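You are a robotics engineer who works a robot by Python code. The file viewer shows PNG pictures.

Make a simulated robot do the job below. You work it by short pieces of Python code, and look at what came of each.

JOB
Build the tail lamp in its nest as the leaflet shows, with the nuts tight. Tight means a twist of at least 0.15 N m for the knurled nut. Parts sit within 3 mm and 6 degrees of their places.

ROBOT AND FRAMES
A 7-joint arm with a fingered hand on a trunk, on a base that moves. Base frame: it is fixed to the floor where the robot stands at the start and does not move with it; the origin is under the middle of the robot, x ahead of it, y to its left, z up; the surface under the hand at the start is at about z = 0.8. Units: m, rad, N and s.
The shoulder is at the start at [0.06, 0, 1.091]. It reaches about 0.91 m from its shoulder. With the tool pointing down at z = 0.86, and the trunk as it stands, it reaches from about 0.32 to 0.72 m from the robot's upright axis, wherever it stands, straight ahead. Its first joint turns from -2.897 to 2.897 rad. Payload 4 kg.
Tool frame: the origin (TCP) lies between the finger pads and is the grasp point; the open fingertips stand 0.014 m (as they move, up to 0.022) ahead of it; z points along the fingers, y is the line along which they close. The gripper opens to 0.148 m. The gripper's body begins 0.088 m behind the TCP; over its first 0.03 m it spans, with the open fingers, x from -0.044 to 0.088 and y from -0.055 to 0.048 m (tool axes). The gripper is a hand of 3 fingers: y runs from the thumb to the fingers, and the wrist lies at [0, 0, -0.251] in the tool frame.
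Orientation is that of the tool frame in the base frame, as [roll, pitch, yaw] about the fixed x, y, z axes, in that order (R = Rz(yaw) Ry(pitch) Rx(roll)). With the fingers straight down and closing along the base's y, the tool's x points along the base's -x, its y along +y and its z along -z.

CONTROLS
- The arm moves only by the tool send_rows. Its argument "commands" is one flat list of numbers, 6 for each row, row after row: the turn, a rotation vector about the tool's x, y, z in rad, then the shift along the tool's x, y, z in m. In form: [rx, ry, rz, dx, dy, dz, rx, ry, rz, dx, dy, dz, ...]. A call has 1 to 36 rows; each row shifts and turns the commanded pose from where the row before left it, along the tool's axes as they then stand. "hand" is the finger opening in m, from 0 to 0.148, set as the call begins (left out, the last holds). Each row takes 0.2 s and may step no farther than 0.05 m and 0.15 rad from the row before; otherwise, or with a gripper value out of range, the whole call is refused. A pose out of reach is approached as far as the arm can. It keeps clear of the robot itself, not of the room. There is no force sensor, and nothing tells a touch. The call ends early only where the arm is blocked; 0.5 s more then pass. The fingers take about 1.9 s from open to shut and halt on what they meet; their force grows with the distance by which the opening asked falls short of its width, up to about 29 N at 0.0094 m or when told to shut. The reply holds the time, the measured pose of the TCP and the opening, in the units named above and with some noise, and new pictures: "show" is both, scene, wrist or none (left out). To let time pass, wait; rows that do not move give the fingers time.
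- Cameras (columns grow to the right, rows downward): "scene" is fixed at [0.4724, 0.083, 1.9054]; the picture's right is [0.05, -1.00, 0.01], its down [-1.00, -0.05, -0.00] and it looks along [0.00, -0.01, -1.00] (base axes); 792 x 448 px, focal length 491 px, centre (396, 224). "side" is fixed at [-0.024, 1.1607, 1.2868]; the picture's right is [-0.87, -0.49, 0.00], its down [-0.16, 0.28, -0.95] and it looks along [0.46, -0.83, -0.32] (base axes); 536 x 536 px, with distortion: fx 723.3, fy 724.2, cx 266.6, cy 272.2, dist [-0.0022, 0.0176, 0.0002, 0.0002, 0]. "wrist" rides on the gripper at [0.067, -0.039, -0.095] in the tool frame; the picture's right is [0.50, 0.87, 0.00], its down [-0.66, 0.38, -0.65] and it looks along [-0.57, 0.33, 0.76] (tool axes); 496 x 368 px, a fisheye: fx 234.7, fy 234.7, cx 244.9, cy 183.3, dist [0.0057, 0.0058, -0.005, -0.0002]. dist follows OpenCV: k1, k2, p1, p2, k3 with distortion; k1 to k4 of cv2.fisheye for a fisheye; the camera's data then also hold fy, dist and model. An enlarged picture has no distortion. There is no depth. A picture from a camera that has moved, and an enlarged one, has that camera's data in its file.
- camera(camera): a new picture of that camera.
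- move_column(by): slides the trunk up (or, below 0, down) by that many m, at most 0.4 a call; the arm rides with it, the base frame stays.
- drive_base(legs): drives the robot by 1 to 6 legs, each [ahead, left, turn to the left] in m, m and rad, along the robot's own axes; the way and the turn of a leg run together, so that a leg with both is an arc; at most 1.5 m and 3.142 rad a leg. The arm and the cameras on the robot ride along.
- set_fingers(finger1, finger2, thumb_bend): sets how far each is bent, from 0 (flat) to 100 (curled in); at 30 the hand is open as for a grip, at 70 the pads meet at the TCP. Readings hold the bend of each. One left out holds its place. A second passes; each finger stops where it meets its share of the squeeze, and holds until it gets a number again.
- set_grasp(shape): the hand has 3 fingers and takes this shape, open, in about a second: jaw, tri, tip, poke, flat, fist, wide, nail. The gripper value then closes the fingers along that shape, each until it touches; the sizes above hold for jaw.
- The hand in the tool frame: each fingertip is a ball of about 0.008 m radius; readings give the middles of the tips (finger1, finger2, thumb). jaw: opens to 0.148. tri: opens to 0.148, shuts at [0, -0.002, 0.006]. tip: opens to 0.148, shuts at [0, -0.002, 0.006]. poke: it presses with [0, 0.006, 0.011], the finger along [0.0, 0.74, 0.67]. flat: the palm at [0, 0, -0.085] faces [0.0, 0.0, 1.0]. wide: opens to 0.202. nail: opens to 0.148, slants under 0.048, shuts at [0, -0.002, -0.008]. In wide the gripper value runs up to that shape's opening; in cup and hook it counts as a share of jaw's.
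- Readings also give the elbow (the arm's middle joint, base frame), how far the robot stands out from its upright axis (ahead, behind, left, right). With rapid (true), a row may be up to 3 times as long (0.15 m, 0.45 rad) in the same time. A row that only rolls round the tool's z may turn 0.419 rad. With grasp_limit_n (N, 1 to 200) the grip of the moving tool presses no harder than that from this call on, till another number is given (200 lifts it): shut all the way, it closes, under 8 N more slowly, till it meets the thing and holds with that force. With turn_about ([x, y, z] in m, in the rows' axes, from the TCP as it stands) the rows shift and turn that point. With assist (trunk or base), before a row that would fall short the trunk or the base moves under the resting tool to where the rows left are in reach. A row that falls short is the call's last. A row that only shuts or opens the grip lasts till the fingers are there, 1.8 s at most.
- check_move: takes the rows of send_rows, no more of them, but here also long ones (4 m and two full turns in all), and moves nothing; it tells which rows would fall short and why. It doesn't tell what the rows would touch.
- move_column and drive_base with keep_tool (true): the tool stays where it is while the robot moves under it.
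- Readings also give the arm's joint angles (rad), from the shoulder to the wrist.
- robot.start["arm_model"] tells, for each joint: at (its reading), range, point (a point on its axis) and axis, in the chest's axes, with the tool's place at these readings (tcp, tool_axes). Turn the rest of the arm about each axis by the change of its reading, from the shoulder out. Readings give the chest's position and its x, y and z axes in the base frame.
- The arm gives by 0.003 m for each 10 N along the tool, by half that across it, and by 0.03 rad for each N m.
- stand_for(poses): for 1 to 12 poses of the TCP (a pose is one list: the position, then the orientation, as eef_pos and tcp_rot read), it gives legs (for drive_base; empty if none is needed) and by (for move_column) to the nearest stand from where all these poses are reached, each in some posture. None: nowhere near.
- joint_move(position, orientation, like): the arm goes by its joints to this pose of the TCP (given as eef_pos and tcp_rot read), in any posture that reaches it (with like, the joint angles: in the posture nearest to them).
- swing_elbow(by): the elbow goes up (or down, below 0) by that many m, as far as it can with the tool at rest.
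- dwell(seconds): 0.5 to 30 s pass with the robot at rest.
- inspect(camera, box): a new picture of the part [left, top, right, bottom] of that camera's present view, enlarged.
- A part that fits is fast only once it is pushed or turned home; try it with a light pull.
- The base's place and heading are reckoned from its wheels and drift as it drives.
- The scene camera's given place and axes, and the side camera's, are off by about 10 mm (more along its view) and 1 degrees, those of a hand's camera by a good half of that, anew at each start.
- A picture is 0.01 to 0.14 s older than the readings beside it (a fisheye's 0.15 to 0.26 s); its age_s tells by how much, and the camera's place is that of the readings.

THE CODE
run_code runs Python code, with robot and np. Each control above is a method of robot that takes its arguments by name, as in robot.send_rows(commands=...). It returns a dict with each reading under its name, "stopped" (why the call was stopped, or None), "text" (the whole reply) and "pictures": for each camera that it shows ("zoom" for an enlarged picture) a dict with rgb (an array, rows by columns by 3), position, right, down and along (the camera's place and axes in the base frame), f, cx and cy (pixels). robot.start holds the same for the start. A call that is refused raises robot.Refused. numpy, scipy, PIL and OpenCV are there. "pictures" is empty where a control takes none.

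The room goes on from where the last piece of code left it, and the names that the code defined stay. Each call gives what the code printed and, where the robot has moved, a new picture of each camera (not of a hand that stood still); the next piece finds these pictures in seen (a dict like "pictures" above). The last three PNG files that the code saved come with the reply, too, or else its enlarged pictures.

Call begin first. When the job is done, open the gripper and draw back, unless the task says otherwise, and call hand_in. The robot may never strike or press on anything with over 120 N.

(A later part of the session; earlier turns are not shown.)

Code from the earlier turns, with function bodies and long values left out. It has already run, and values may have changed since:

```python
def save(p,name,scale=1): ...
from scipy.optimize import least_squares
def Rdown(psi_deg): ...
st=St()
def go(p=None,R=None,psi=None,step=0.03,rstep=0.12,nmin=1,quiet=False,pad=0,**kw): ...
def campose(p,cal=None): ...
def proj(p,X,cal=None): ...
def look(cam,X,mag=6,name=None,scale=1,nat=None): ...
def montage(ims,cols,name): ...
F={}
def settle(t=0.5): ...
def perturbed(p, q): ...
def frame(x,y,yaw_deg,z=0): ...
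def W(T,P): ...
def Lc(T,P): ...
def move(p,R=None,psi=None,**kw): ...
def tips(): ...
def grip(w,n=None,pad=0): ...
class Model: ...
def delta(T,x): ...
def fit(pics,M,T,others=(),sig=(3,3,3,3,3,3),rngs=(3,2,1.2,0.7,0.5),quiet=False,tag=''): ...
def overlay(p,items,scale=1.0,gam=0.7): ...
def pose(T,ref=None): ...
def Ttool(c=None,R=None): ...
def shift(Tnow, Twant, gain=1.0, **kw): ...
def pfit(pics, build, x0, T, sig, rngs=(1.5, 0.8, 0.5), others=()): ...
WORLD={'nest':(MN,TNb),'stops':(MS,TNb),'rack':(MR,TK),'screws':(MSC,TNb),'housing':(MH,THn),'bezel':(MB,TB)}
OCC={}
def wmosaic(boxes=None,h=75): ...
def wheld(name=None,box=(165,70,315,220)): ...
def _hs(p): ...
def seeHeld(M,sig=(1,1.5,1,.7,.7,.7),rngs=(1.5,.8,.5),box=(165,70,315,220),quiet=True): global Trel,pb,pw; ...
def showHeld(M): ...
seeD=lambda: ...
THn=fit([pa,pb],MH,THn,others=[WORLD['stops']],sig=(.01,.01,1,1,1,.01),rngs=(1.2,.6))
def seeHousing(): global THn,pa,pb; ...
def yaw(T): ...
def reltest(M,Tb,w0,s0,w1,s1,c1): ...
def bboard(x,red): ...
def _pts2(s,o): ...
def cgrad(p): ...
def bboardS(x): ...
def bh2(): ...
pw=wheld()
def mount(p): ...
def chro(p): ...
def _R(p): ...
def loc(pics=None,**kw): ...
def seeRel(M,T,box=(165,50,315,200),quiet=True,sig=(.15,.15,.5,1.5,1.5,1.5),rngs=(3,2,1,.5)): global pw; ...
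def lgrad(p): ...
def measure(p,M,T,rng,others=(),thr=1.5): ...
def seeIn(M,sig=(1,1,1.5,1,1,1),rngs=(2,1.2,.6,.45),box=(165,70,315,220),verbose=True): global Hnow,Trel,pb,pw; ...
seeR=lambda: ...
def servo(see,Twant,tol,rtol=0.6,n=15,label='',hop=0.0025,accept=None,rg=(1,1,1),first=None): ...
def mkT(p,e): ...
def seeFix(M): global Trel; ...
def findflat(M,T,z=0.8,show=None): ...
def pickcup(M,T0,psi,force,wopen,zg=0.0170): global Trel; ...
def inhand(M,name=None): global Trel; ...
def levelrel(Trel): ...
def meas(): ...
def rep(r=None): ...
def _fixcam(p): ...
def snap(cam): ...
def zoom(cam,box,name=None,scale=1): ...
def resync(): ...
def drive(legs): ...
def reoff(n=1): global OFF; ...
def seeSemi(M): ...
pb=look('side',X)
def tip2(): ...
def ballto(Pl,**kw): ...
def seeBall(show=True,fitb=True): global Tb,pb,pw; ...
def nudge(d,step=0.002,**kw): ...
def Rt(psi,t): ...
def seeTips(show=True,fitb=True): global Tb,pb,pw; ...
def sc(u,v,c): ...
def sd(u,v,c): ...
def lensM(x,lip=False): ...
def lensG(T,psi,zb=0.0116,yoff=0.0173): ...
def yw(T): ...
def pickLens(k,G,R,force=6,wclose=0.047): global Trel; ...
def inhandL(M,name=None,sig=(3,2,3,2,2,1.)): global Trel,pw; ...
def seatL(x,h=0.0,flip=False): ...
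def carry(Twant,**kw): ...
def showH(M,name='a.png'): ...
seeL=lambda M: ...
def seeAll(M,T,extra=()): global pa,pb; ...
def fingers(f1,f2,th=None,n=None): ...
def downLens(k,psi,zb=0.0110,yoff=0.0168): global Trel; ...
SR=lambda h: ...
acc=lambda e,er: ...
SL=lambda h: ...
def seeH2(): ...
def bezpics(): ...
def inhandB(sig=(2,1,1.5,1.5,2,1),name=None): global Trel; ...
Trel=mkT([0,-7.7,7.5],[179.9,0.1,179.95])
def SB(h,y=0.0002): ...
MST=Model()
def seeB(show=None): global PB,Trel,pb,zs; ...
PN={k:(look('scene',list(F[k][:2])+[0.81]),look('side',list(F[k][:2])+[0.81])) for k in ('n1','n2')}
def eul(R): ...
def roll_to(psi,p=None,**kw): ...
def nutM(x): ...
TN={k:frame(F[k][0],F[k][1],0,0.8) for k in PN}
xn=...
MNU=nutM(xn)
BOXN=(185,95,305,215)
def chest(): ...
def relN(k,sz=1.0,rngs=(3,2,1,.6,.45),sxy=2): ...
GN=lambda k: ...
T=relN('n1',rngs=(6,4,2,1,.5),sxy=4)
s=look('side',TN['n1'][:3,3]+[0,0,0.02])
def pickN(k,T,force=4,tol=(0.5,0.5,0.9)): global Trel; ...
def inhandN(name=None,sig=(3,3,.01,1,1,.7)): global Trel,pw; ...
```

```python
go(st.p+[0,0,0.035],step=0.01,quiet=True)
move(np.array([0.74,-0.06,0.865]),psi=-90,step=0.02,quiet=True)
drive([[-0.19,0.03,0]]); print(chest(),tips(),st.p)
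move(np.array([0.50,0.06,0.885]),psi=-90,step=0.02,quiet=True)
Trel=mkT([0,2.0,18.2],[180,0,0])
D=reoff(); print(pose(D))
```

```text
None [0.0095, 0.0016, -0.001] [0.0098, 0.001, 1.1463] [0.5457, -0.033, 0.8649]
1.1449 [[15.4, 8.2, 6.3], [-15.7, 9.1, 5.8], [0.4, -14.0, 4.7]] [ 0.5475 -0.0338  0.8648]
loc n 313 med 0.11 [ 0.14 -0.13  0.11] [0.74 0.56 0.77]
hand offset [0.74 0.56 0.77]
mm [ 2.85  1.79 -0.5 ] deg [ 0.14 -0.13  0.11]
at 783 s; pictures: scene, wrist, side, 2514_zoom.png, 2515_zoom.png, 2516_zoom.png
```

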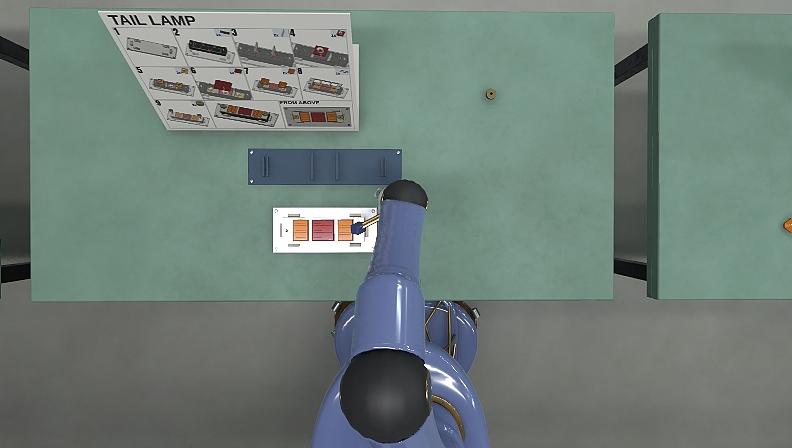

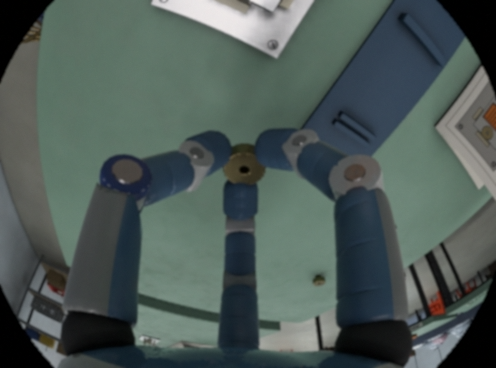

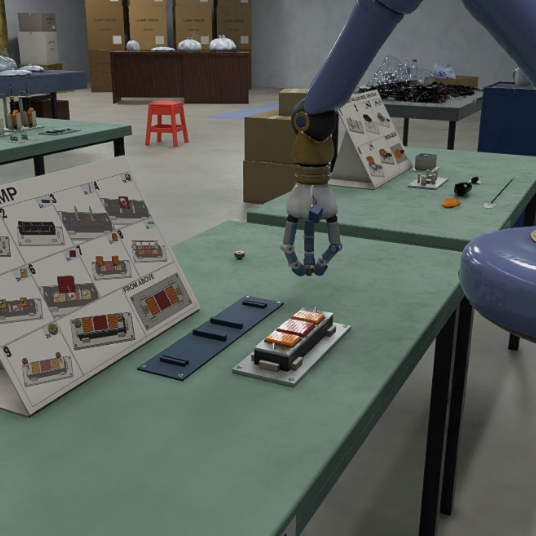

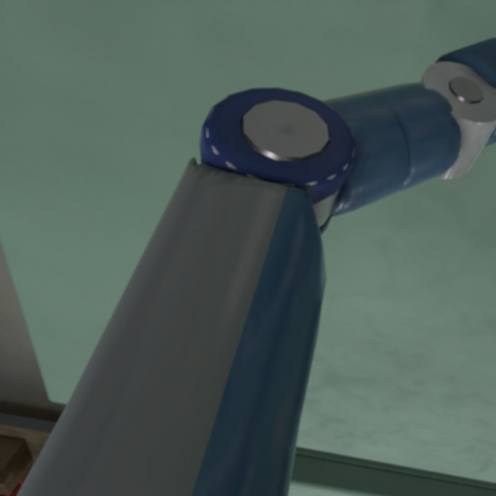

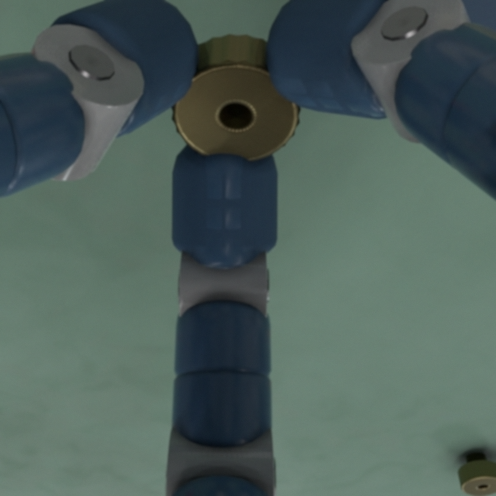

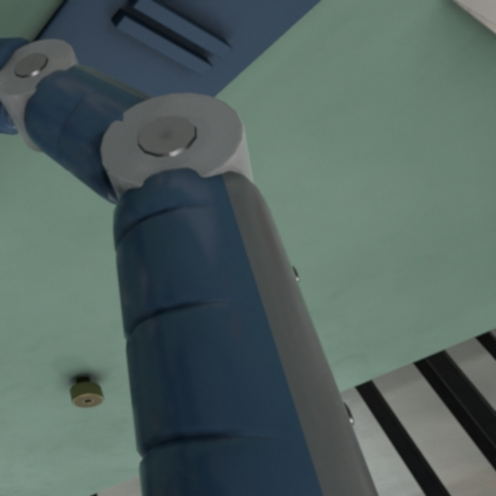

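```python
def arcs(M,z,r,spans,step=6,top=True):
    for a0,a1 in spans:
        for a in np.radians(np.arange(a0,a1+.1,step)):
            M.P.append(np.array([r*np.cos(a),r*np.sin(a),z])/1000); M.T.append((-np.sin(a),np.cos(a),0)); M.N1.append((np.cos(a),np.sin(a),0)); M.N2.append((0,0,1) if top else (np.cos(a),np.sin(a),0))
MW=Model(); arcs(MW,15.83,10.6,[(12,48),(128,184),(236,292)]); MW.circle(0,0,15.83,2.94,n=24); arcs(MW,7.18,11.16,[(15,45)],5,False)
def sideM(az):
    M=Model(); arcs(M,15.83,10.6,[(az-15,az+15)],5); arcs(M,7.18,11.16,[(az-18,az+18)],4,False); arcs(M,0,5.08,[(az-70,az+70)],10,False); M.rod(0,0,-0.4,4.0,5.08,False); return M
def bare(p): q=dict(p); q.pop('tips',None); return q
def fitm(PM,T,sig,rngs):
    sg=np.array(list(np.radians(sig[:3]))+list(np.array(sig[3:])/1000)); T0=T.copy(); x=np.zeros(6)
    for rng in rngs:
        ms=[(p,measure(p,M,delta(T0,x),rng,())) for p,M in PM]; ms=[(p,m) for p,m in ms if m is not None and len(m[0])]
        def res(x):
            Tn=delta(T0,x); e=np.concatenate([((proj(p,W(Tn,P))-uv)*n).sum(1)*mm for p,(P,uv,n,mm) in ms])
            c=max(0.12,rng/4); return np.concatenate([np.sign(e)*np.sqrt(np.log1p((e/c)**2))*0.5,x/sg])
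        x=least_squares(res,x,x_scale=sg,max_nfev=20).x
    return delta(T0,x)
STUD={'R':W(THn,[0.079,0.0003,0.0366]),'L':W(THn,[-0.079,0.0002,0.0366])}
def seeN(s,name=None,sig=(2,2,.01,1,1,1),rngs=(2,1.2,.7,.45)):
    global Trel,pw,pb
    settle(0.5); T=loc(wmosaic(),rngs=(2.5,1.2,0.6))
    pw=bare(perturbed(zoom('wrist',(203,118,286,201)),st.q)); pb=bare(look('side',W(T@Trel,[0,0,0.004]),6))
    Tn=T@Trel; o=Lc(Tn,campose(pb)[0]); az=np.degrees(np.arctan2(o[1],o[0])); g=30+120*round((az-30)/120); MS_=sideM(g)
    PM=[(pw,MW)]+([(pb,MS_)] if abs(az-g)<25 else [])
    Tn=fitm(PM,Tn,sig,rngs); Trel=np.linalg.inv(T)@Tn; st.Td=Tn
    print('   nut-stud mm',((Tn[:3,3]-STUD[s])*1000).round(2),'tilt',np.degrees(Tn[:2,2]).round(1),'rel',(Trel[:3,3]*1000).round(2),np.degrees(Trel[:2,2]).round(1),'tips',tips())
    if name:
        its=[(MS_,Tn),WORLD['housing']]
        save(np.hstack([overlay(pw,[(MW,Tn)],1.6)[:790,:790],overlay(pb,its,4)[677:1467,677:1467]]),name)
    return Tn
move(STUD['R']+[0,0,0.045],psi=-35,step=0.02,quiet=True); move(STUD['R']+[0,0,0.018+0.012],psi=-95,step=0.01,pad=2); st.psi=-95
Tn=seeN('R'); Tn=seeN('R','a.png')
move(st.p,psi=25,pad=2); st.psi=25
Tn=seeN('R'); Tn=seeN('R','b.png'); print(st.r['joint angles'])
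```

```text
t 787.2 pos [0.4505 0.1431 0.8757] psi -95.37 err mm [0.2 0.9 1.1] rot err [ 0.07  0.09 -0.37] w 0.0164 
   nut-stud mm [ 3.38 -0.33 10.93] tilt [-0.1  0.2] rel [-0.29  2.53 17.8 ] [0.2 0.1] tips [[14.8, 9.5, 6.6], [-15.0, 7.7, 6.1], [0.6, -14.5, 5.6]]
   nut-stud mm [ 3.41 -0.3  11.  ] tilt [-0.1  0.2] rel [-0.26  2.52 17.76] [0.2 0.1] tips [[14.8, 9.5, 6.6], [-15.0, 7.7, 6.1], [0.6, -14.5, 5.6]]
t 792.3 pos [0.45   0.1424 0.8727] psi 24.84 err mm [-0.3  0.2 -1.9] rot err [-0.29 -0.01 -0.16] w 0.0172 
   nut-stud mm [-0.11  2.64 10.07] tilt [ 2.6 -0.5] rel [-0.32  2.76 18.04] [-2.  -1.8] tips [[15.1, 8.1, 5.0], [-15.8, 7.5, 5.8], [0.6, -14.5, 5.6]]
   nut-stud mm [-0.31  2.71  9.89] tilt [2.7 1.1] rel [-0.17  2.93 18.24] [-2.8 -0.4] tips [[15.5, 9.6, 6.6], [-14.9, 8.1, 4.9], [0.0, -14.3, 5.8]]
[-0.209, 0.635, 0.187, 2.047, -0.25, 0.482, -1.424]
at 793 s; pictures: scene, wrist, side, a.png, b.png
```

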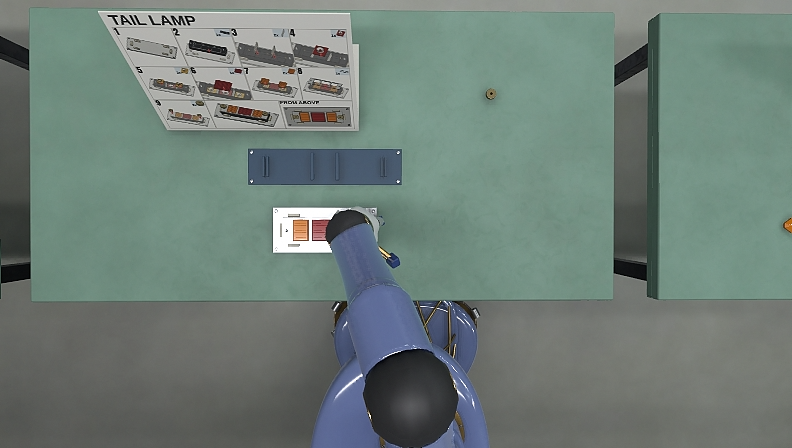

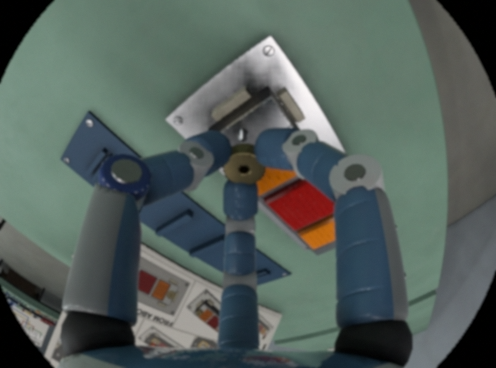

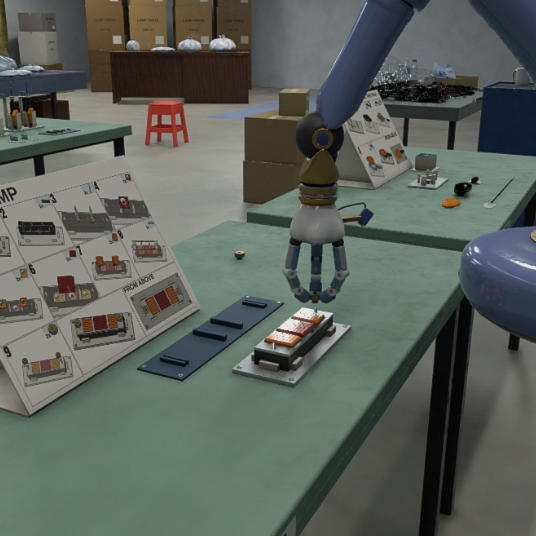

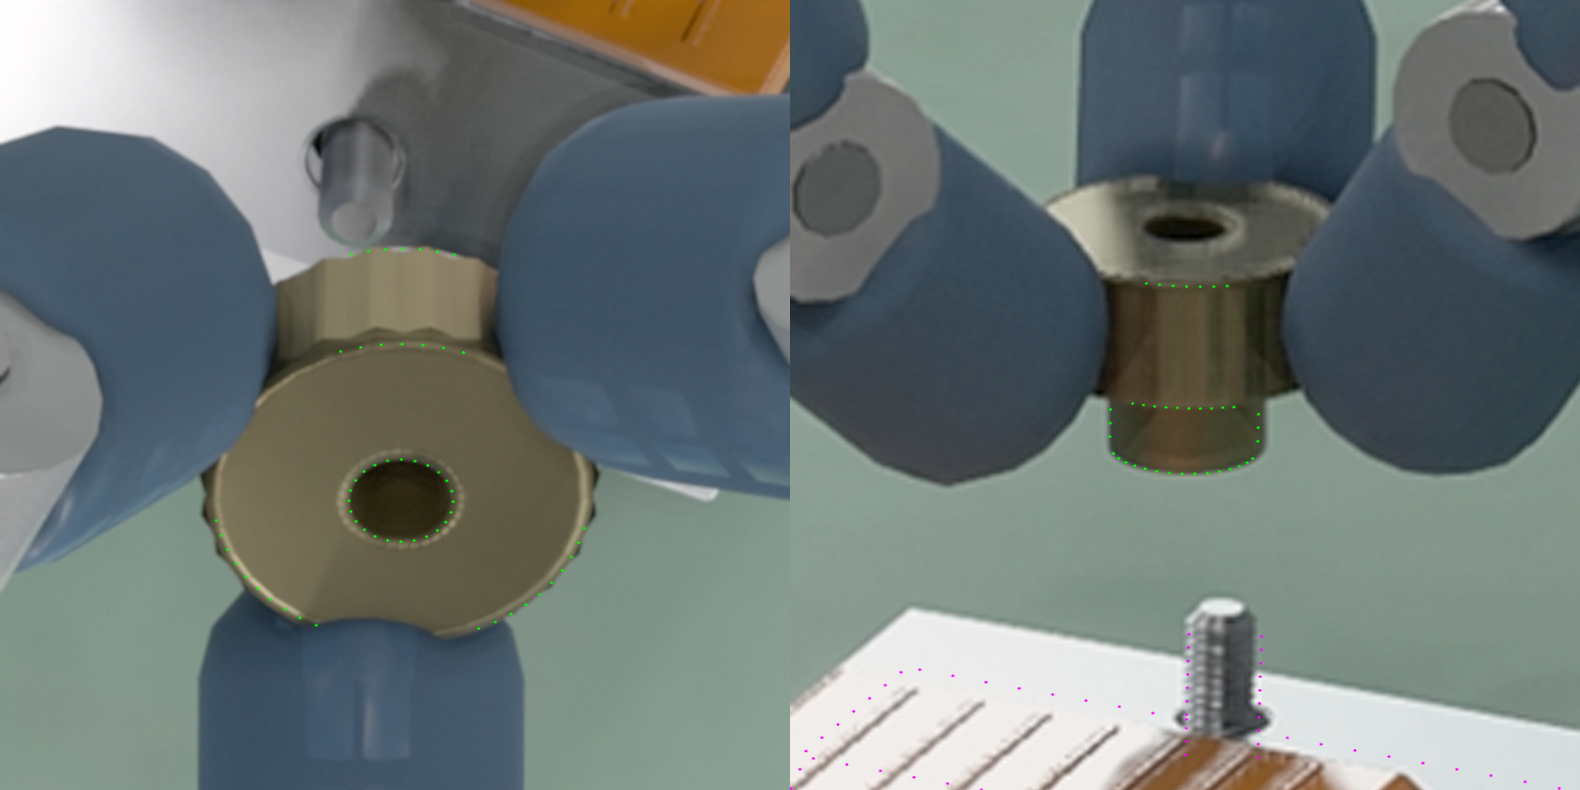

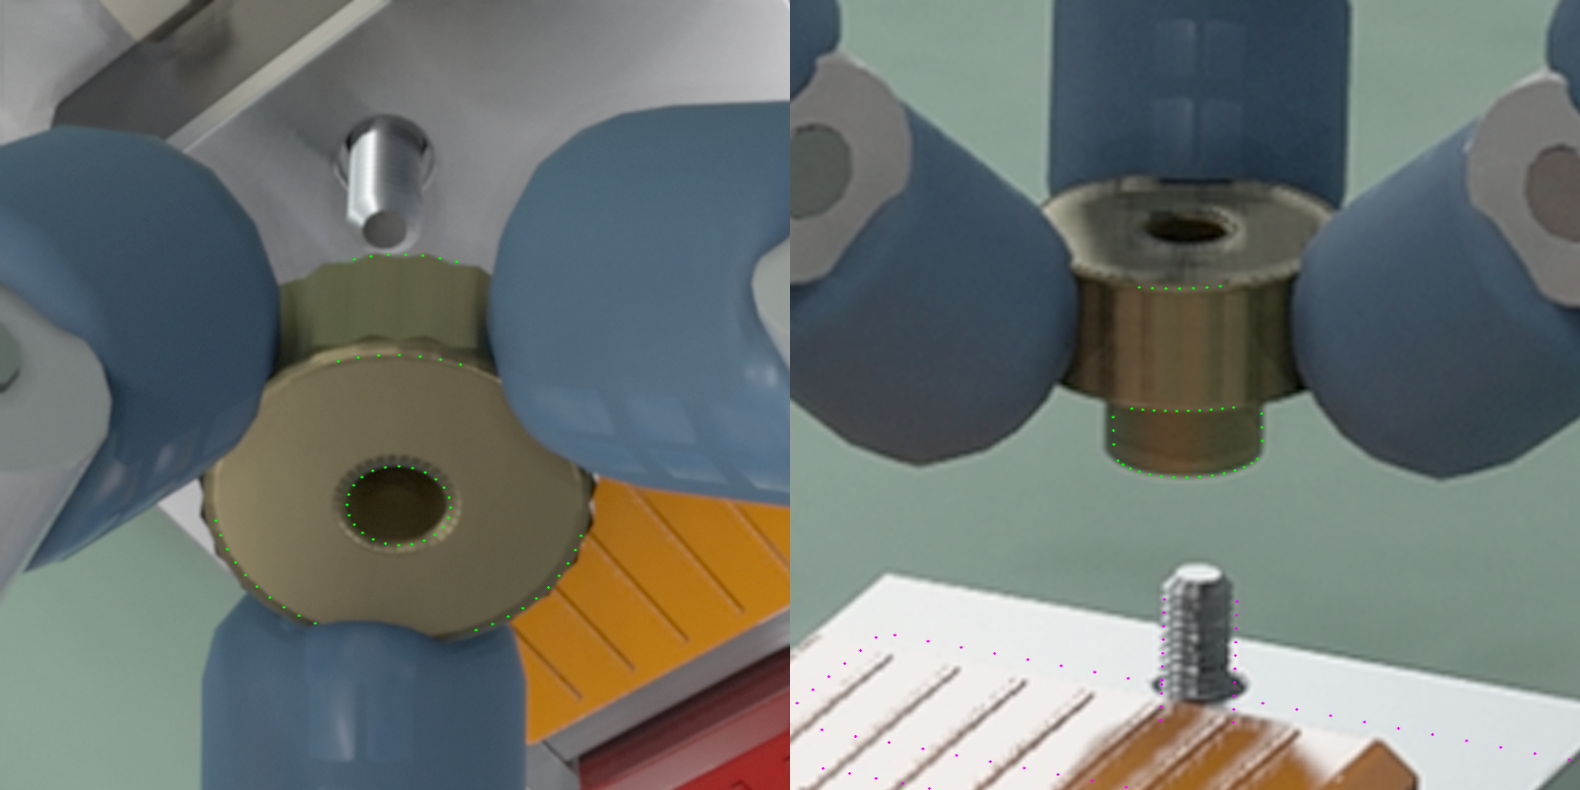

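```python
def sideM(az):
    M=Model(); arcs(M,15.83,10.6,[(az-15,az+15)],5); arcs(M,7.18,11.16,[(az-18,az+18)],4,False); arcs(M,0,5.25,[(az-60,az+60)],10,False); M.rod(0,0,0,4.4,5.5,False); return M
Ts=fit([pw,pb],MST,frame(*STUD['R'][:2],0,STUD['R'][2]),sig=(.01,.01,.01,.6,.6,.3),rngs=(.8,.5,.3)); print((Ts[:3,3]-STUD['R'])*1000)
MST2=Model(); MST2.circle(0,0,0,1.5,n=20); MST2.rod(0,0,-7,-1.5,2.5,False)
Ts=fit([pw,pb],MST2,frame(*STUD['R'][:2],0,STUD['R'][2]),sig=(.01,.01,.01,.6,.6,.3),rngs=(.8,.5,.3)); print((Ts[:3,3]-STUD['R'])*1000)
save(np.hstack([overlay(pw,[(MST2,Ts)],1.6)[:790,:790],overlay(pb,[(MST2,Ts)],4)[677:1467,677:1467]]),'b.png')
STUD['R']=Ts[:3,3].copy()
def toStud(s,Tn,h,step=0.002):
    go(st.p+(STUD[s]+[0,0,h]-Tn[:3,3]),step=step,pad=2,quiet=True)
toStud('R',Tn,0.002); Tn=seeN('R','a.png')
```

```text
fit n 28 med 0.06 d deg [0. 0. 0.] mm [-0.04 -0.04 -0.13] sd [0.01 0.01 0.01] [0.12 0.11 0.08]
[-0.0369 -0.0368 -0.1257]
 fit n 56 med 0.06 d deg [-0. -0. -0.] mm [-0.07  0.15 -0.06] sd [0.01 0.01 0.01] [0.06 0.08 0.07]
[-0.0655  0.1463 -0.0629]
   nut-stud mm [ 0.96 -0.54  2.62] tilt [1.6 0.9] rel [-0.29  2.27 18.34] [-1.6 -0.1] tips [[14.8, 8.4, 6.7], [-15.6, 8.7, 6.1], [-0.1, -14.8, 5.6]]
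at 795 s; pictures: scene, wrist, side, b.png, a.png
```

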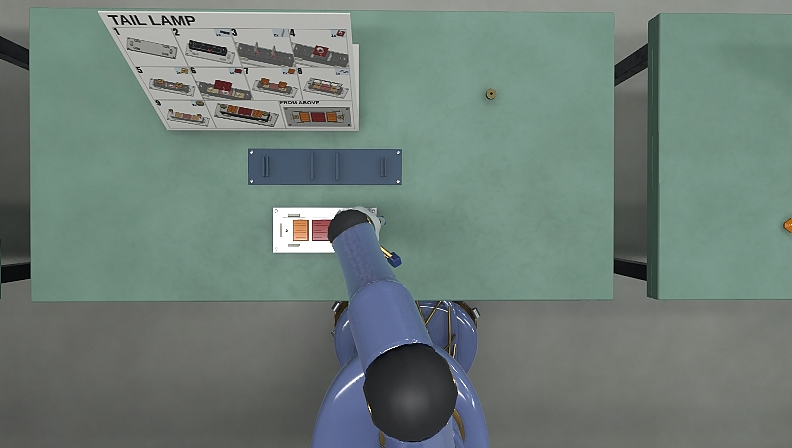

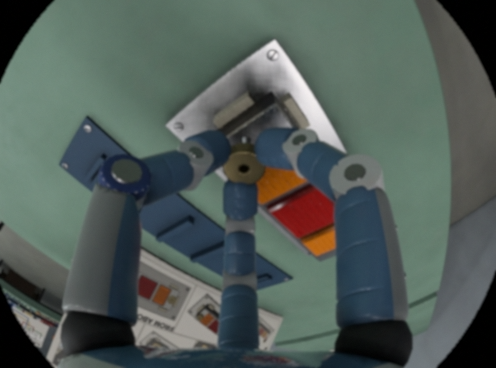

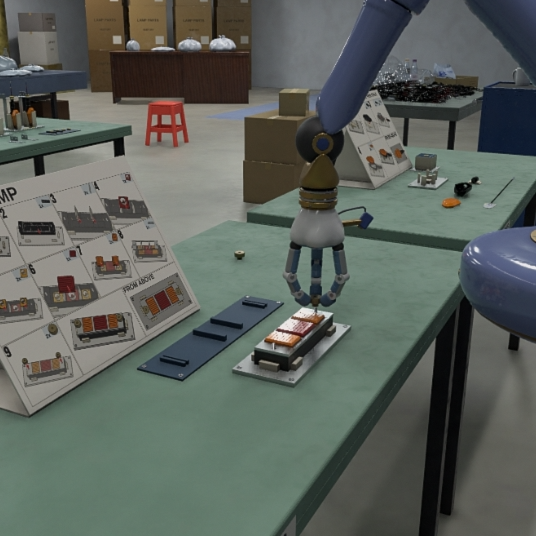

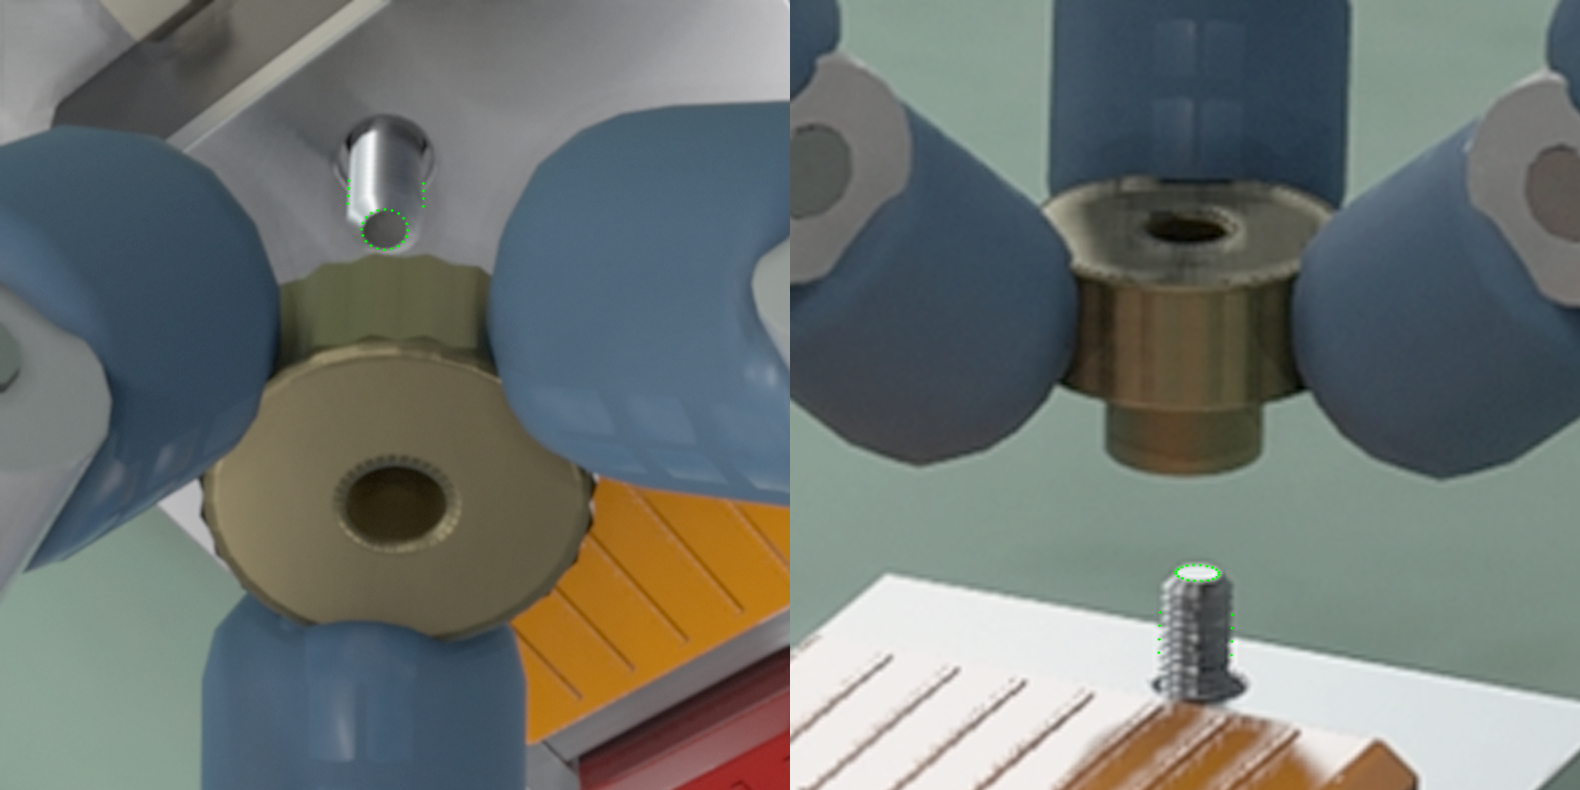

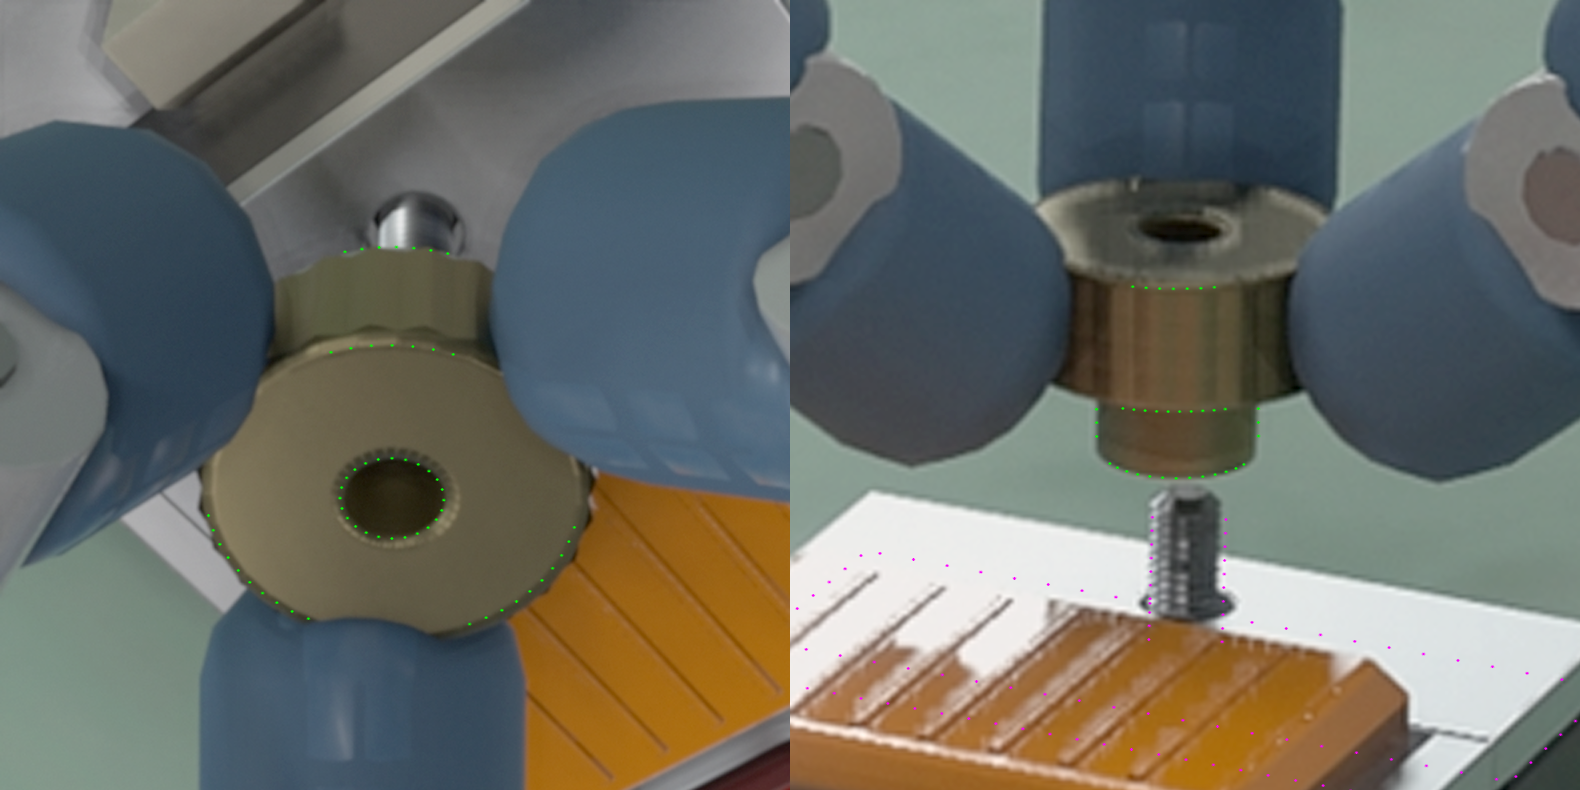

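```python
MW=Model(); arcs(MW,15.83,10.6,[(12,48),(128,184),(236,292)]); MW.circle(0,0,15.83,3.4,n=24); MW.circle(0,0,15.4,2.85,n=24); arcs(MW,7.18,11.16,[(15,45)],5,False)
go(st.p+np.array([-0.7,0.37,-1.8])/1000,step=0.001,pad=2,quiet=True)
for i in range(4):
    Tn=seeN('R','a.png',sig=(1.5,1.5,.01,.7,.7,.5),rngs=(1.2,.8,.5,.35))
    e=(Tn[:3,3]-STUD['R'])*1000
    if np.hypot(*e[:2])<0.55: break
    go(st.p+np.array([-e[0]*0.8,-e[1]*0.8,(0.9-e[2])*0.7])/1000,step=0.001,pad=2,quiet=True)
```

```text
nut-stud mm [0.98 0.69 0.25] tilt [1.3 0.7] rel [-0.31  2.33 18.32] [-1.3 -0.2] tips [[14.8, 8.4, 6.7], [-15.6, 8.7, 6.1], [-0.1, -14.8, 5.6]]
   nut-stud mm [-0.6  -0.48  1.35] tilt [0.3 1. ] rel [-0.34  2.78 18.22] [-0.5  0.5] tips [[15.0, 9.2, 5.7], [-14.9, 7.6, 6.4], [-0.2, -14.0, 5.9]]
   nut-stud mm [-0.72 -0.3   1.51] tilt [0.5 0.5] rel [-0.32  2.98 18.  ] [-0.5 -0. ] tips [[15.0, 9.2, 5.7], [-14.9, 7.6, 6.4], [-0.2, -14.0, 5.9]]
   nut-stud mm [ 0.27 -0.02  1.19] tilt [0.2 1. ] rel [-0.26  3.19 18.08] [-0.4  0.6] tips [[15.0, 9.2, 5.7], [-14.4, 8.8, 6.3], [-0.2, -14.0, 5.9]]
at 801 s; pictures: scene, wrist, side, a.png
```

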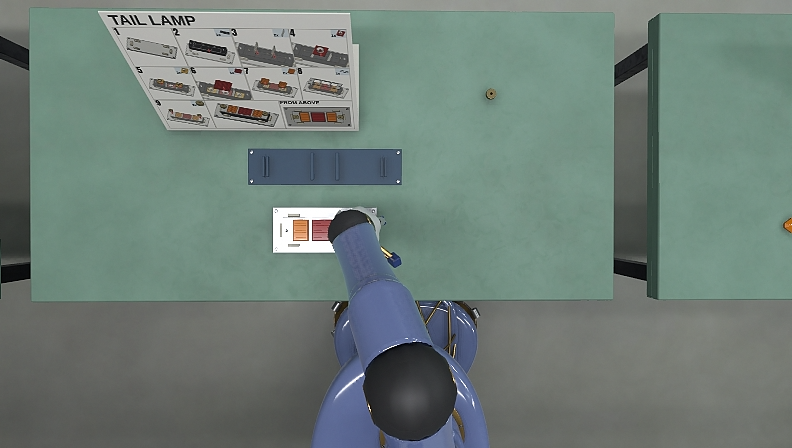

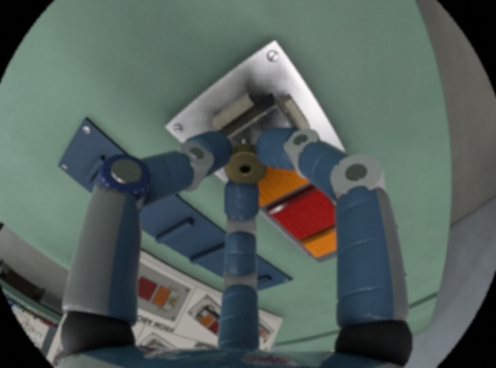

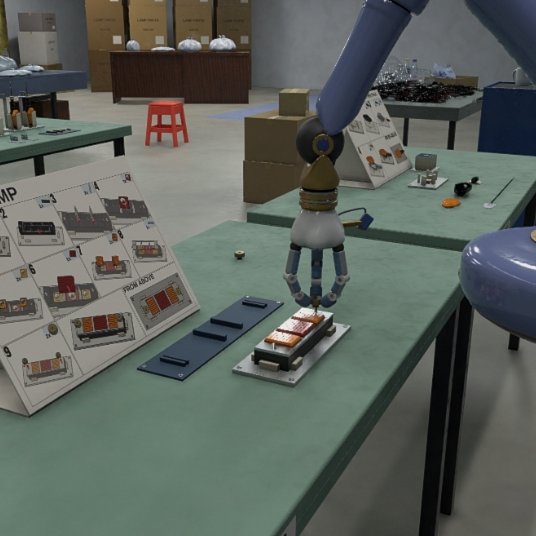

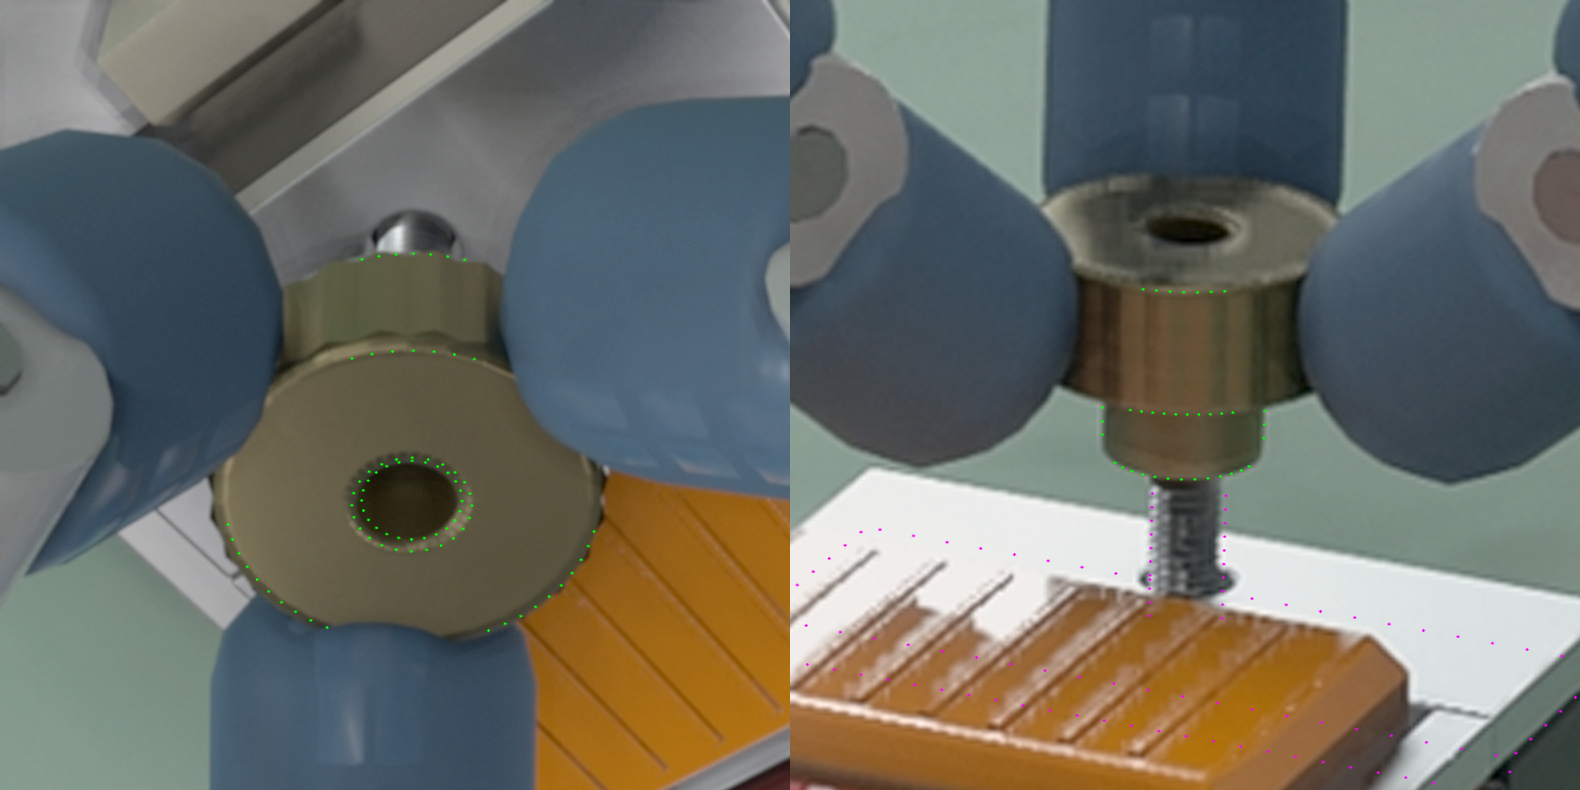

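```python
go(st.p+np.array([-0.15,0,-3.0])/1000,step=0.0007,pad=2,quiet=True)
Tn=seeN('R','a.png',sig=(1.5,1.5,.01,.7,.7,1.0),rngs=(2,1.2,.8,.5,.35)); print(st.p,st.r['eef_pos'])
```

```text
nut-stud mm [ 0.06  0.3  -1.83] tilt [ 0.3 -0.4] rel [-0.69  3.08 18.53] [ 0.1 -0.7] tips [[15.2, 8.4, 6.3], [-14.7, 9.2, 6.0], [0.0, -14.8, 5.7]]
[0.45   0.14   0.8616] [0.4502, 0.1409, 0.8613]
at 803 s; pictures: scene, wrist, side, a.png
```

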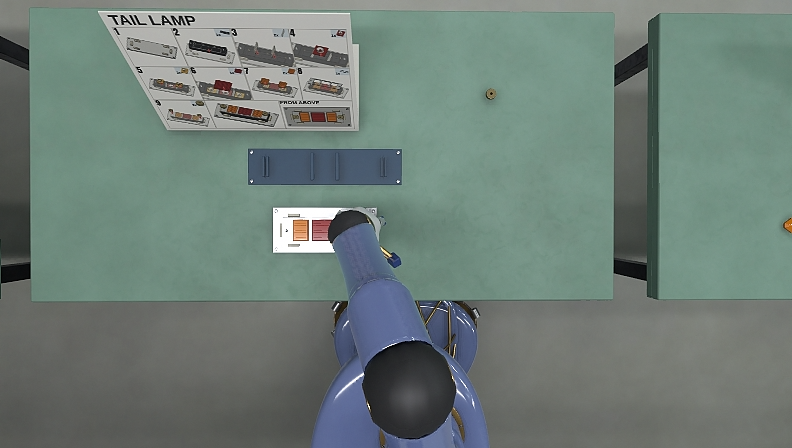

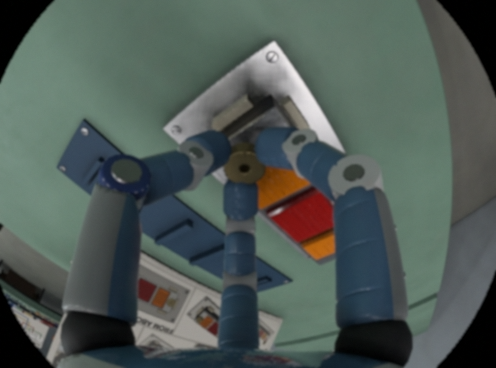

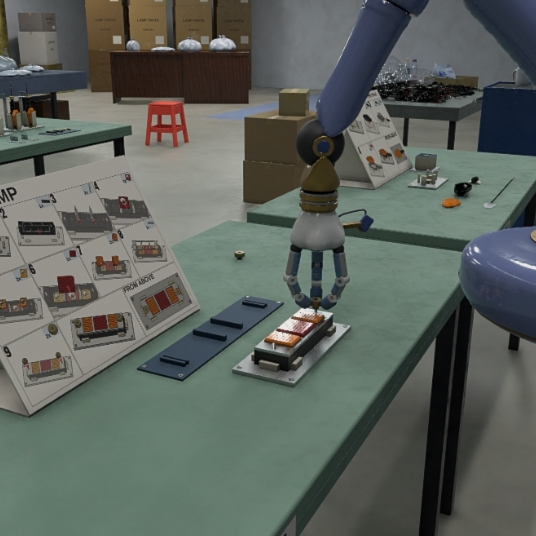

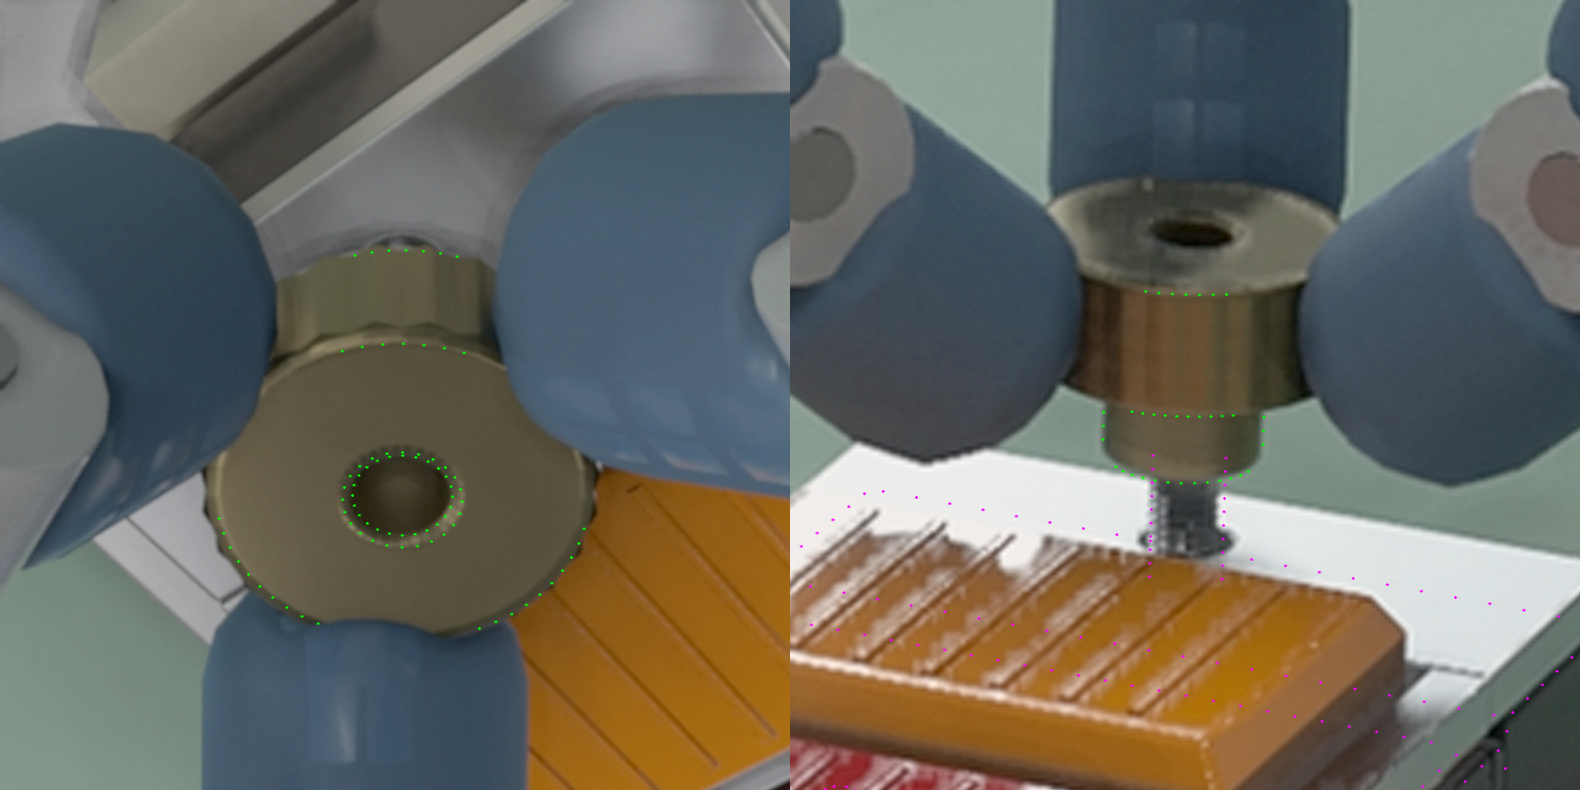

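```python
go(st.p+np.array([0,-0.1,-2.0])/1000,step=0.0007,pad=2,quiet=True)
Tn=seeN('R','a.png',sig=(1.5,1.5,.01,.7,.7,1.5),rngs=(2.5,2,1.2,.8,.5,.35)); print(st.p,st.r['eef_pos'])
```

```text
nut-stud mm [ 0.14  0.47 -4.26] tilt [-0.2 -1.6] rel [-0.55  3.11 18.35] [ 1.  -1.6] tips [[15.2, 8.4, 6.3], [-14.7, 9.2, 6.0], [0.0, -14.8, 5.7]]
[0.45   0.1399 0.8596] [0.4498, 0.1403, 0.8586]
at 805 s; pictures: scene, wrist, side, a.png
```

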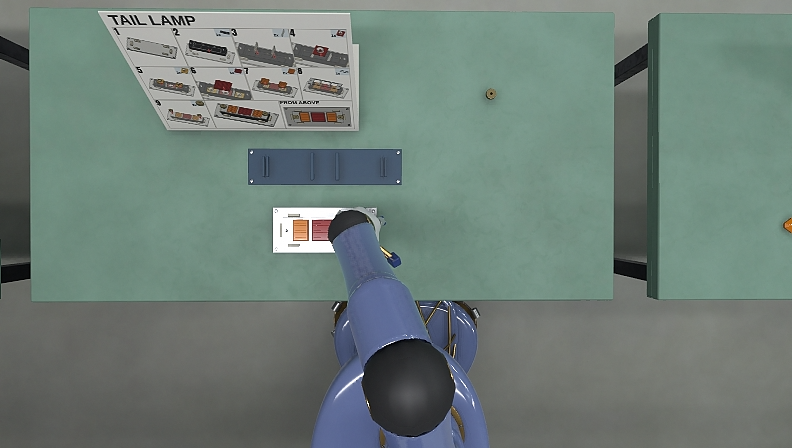

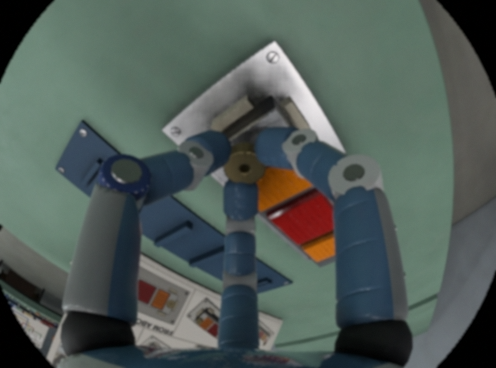

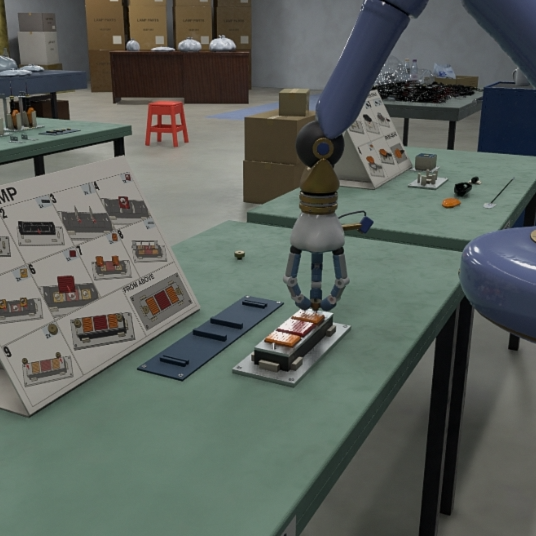

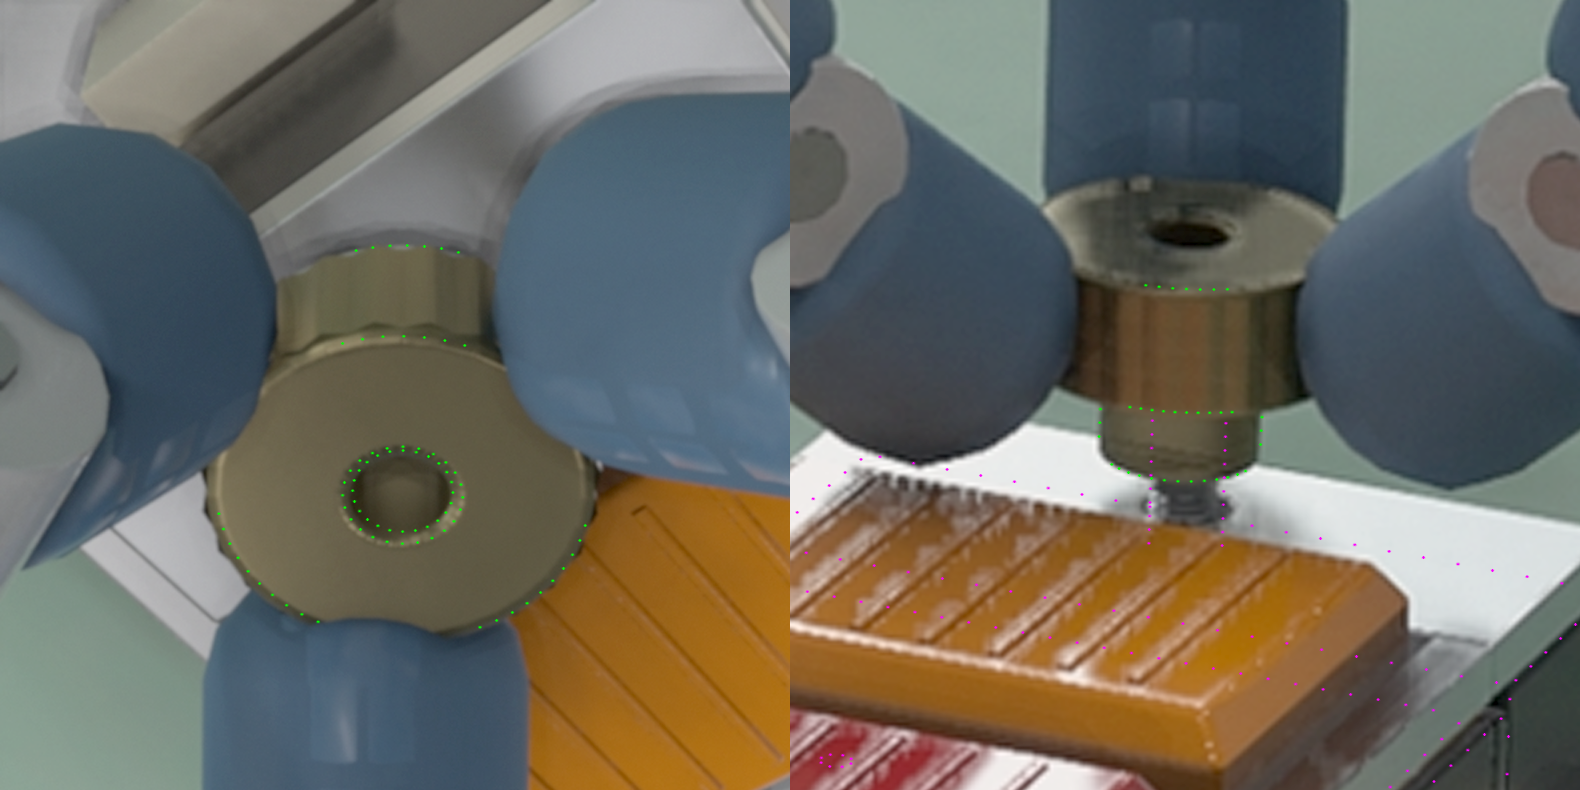

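```python
go(st.p+np.array([0,0,-1.5])/1000,step=0.0007,pad=2,quiet=True)
Tn=seeN('R',None,sig=(1.5,1.5,.01,.7,.7,1.5),rngs=(2.5,2,1.2,.8,.5,.35)); print(st.p,st.r['eef_pos'])
grip(0.034,8); settle(0.7)
go(st.p+[0,0,0.02],step=0.005,pad=1,quiet=True); settle()
MNU=nutM([10.6,15.83,11.16,5.4,7.18,2.94])
def freeN(s,h0,name=None):
    pb=look('side',STUD[s]+[0,0,0.002],6)
    T0=frame(*STUD[s][:2],0,STUD[s][2]+h0)
    Tn=fit([pb],MNU,T0,others=list(OCC.values()),sig=(1,1,.01,.15,.15,2),rngs=(2.5,1.5,.8,.5,.35),quiet=True)
    print('free nut - stud',((Tn[:3,3]-STUD[s])*1000).round(2),'tilt',np.degrees(Tn[:2,2]).round(1))
    if name: save(np.hstack([overlay(pb,[],4,0.8)[772:1372,772:1372],overlay(pb,[(MNU,Tn)],4)[772:1372,772:1372]]),name)
    return Tn
Tn=freeN('R',-0.006,'a.png')
```

```text
nut-stud mm [-0.18  0.46 -5.38] tilt [ 0.2 -1.7] rel [-0.37  3.19 18.1 ] [ 0.7 -1.9] tips [[15.2, 8.4, 6.3], [-14.7, 9.2, 6.0], [0.0, -14.8, 5.7]]
[0.45   0.1399 0.8581] [0.4504, 0.141, 0.8573]
grip t 807.3 w 0.0313 [61.0, 61.0, 62.0] [[22.6, 12.3, 5.8], [-22.1, 12.9, 6.3], [-0.1, -25.9, 5.9]]
free nut - stud [-0.03 -0.01 -5.17] tilt [-0.2  0.5]
at 810 s; pictures: scene, wrist, side, a.png
```

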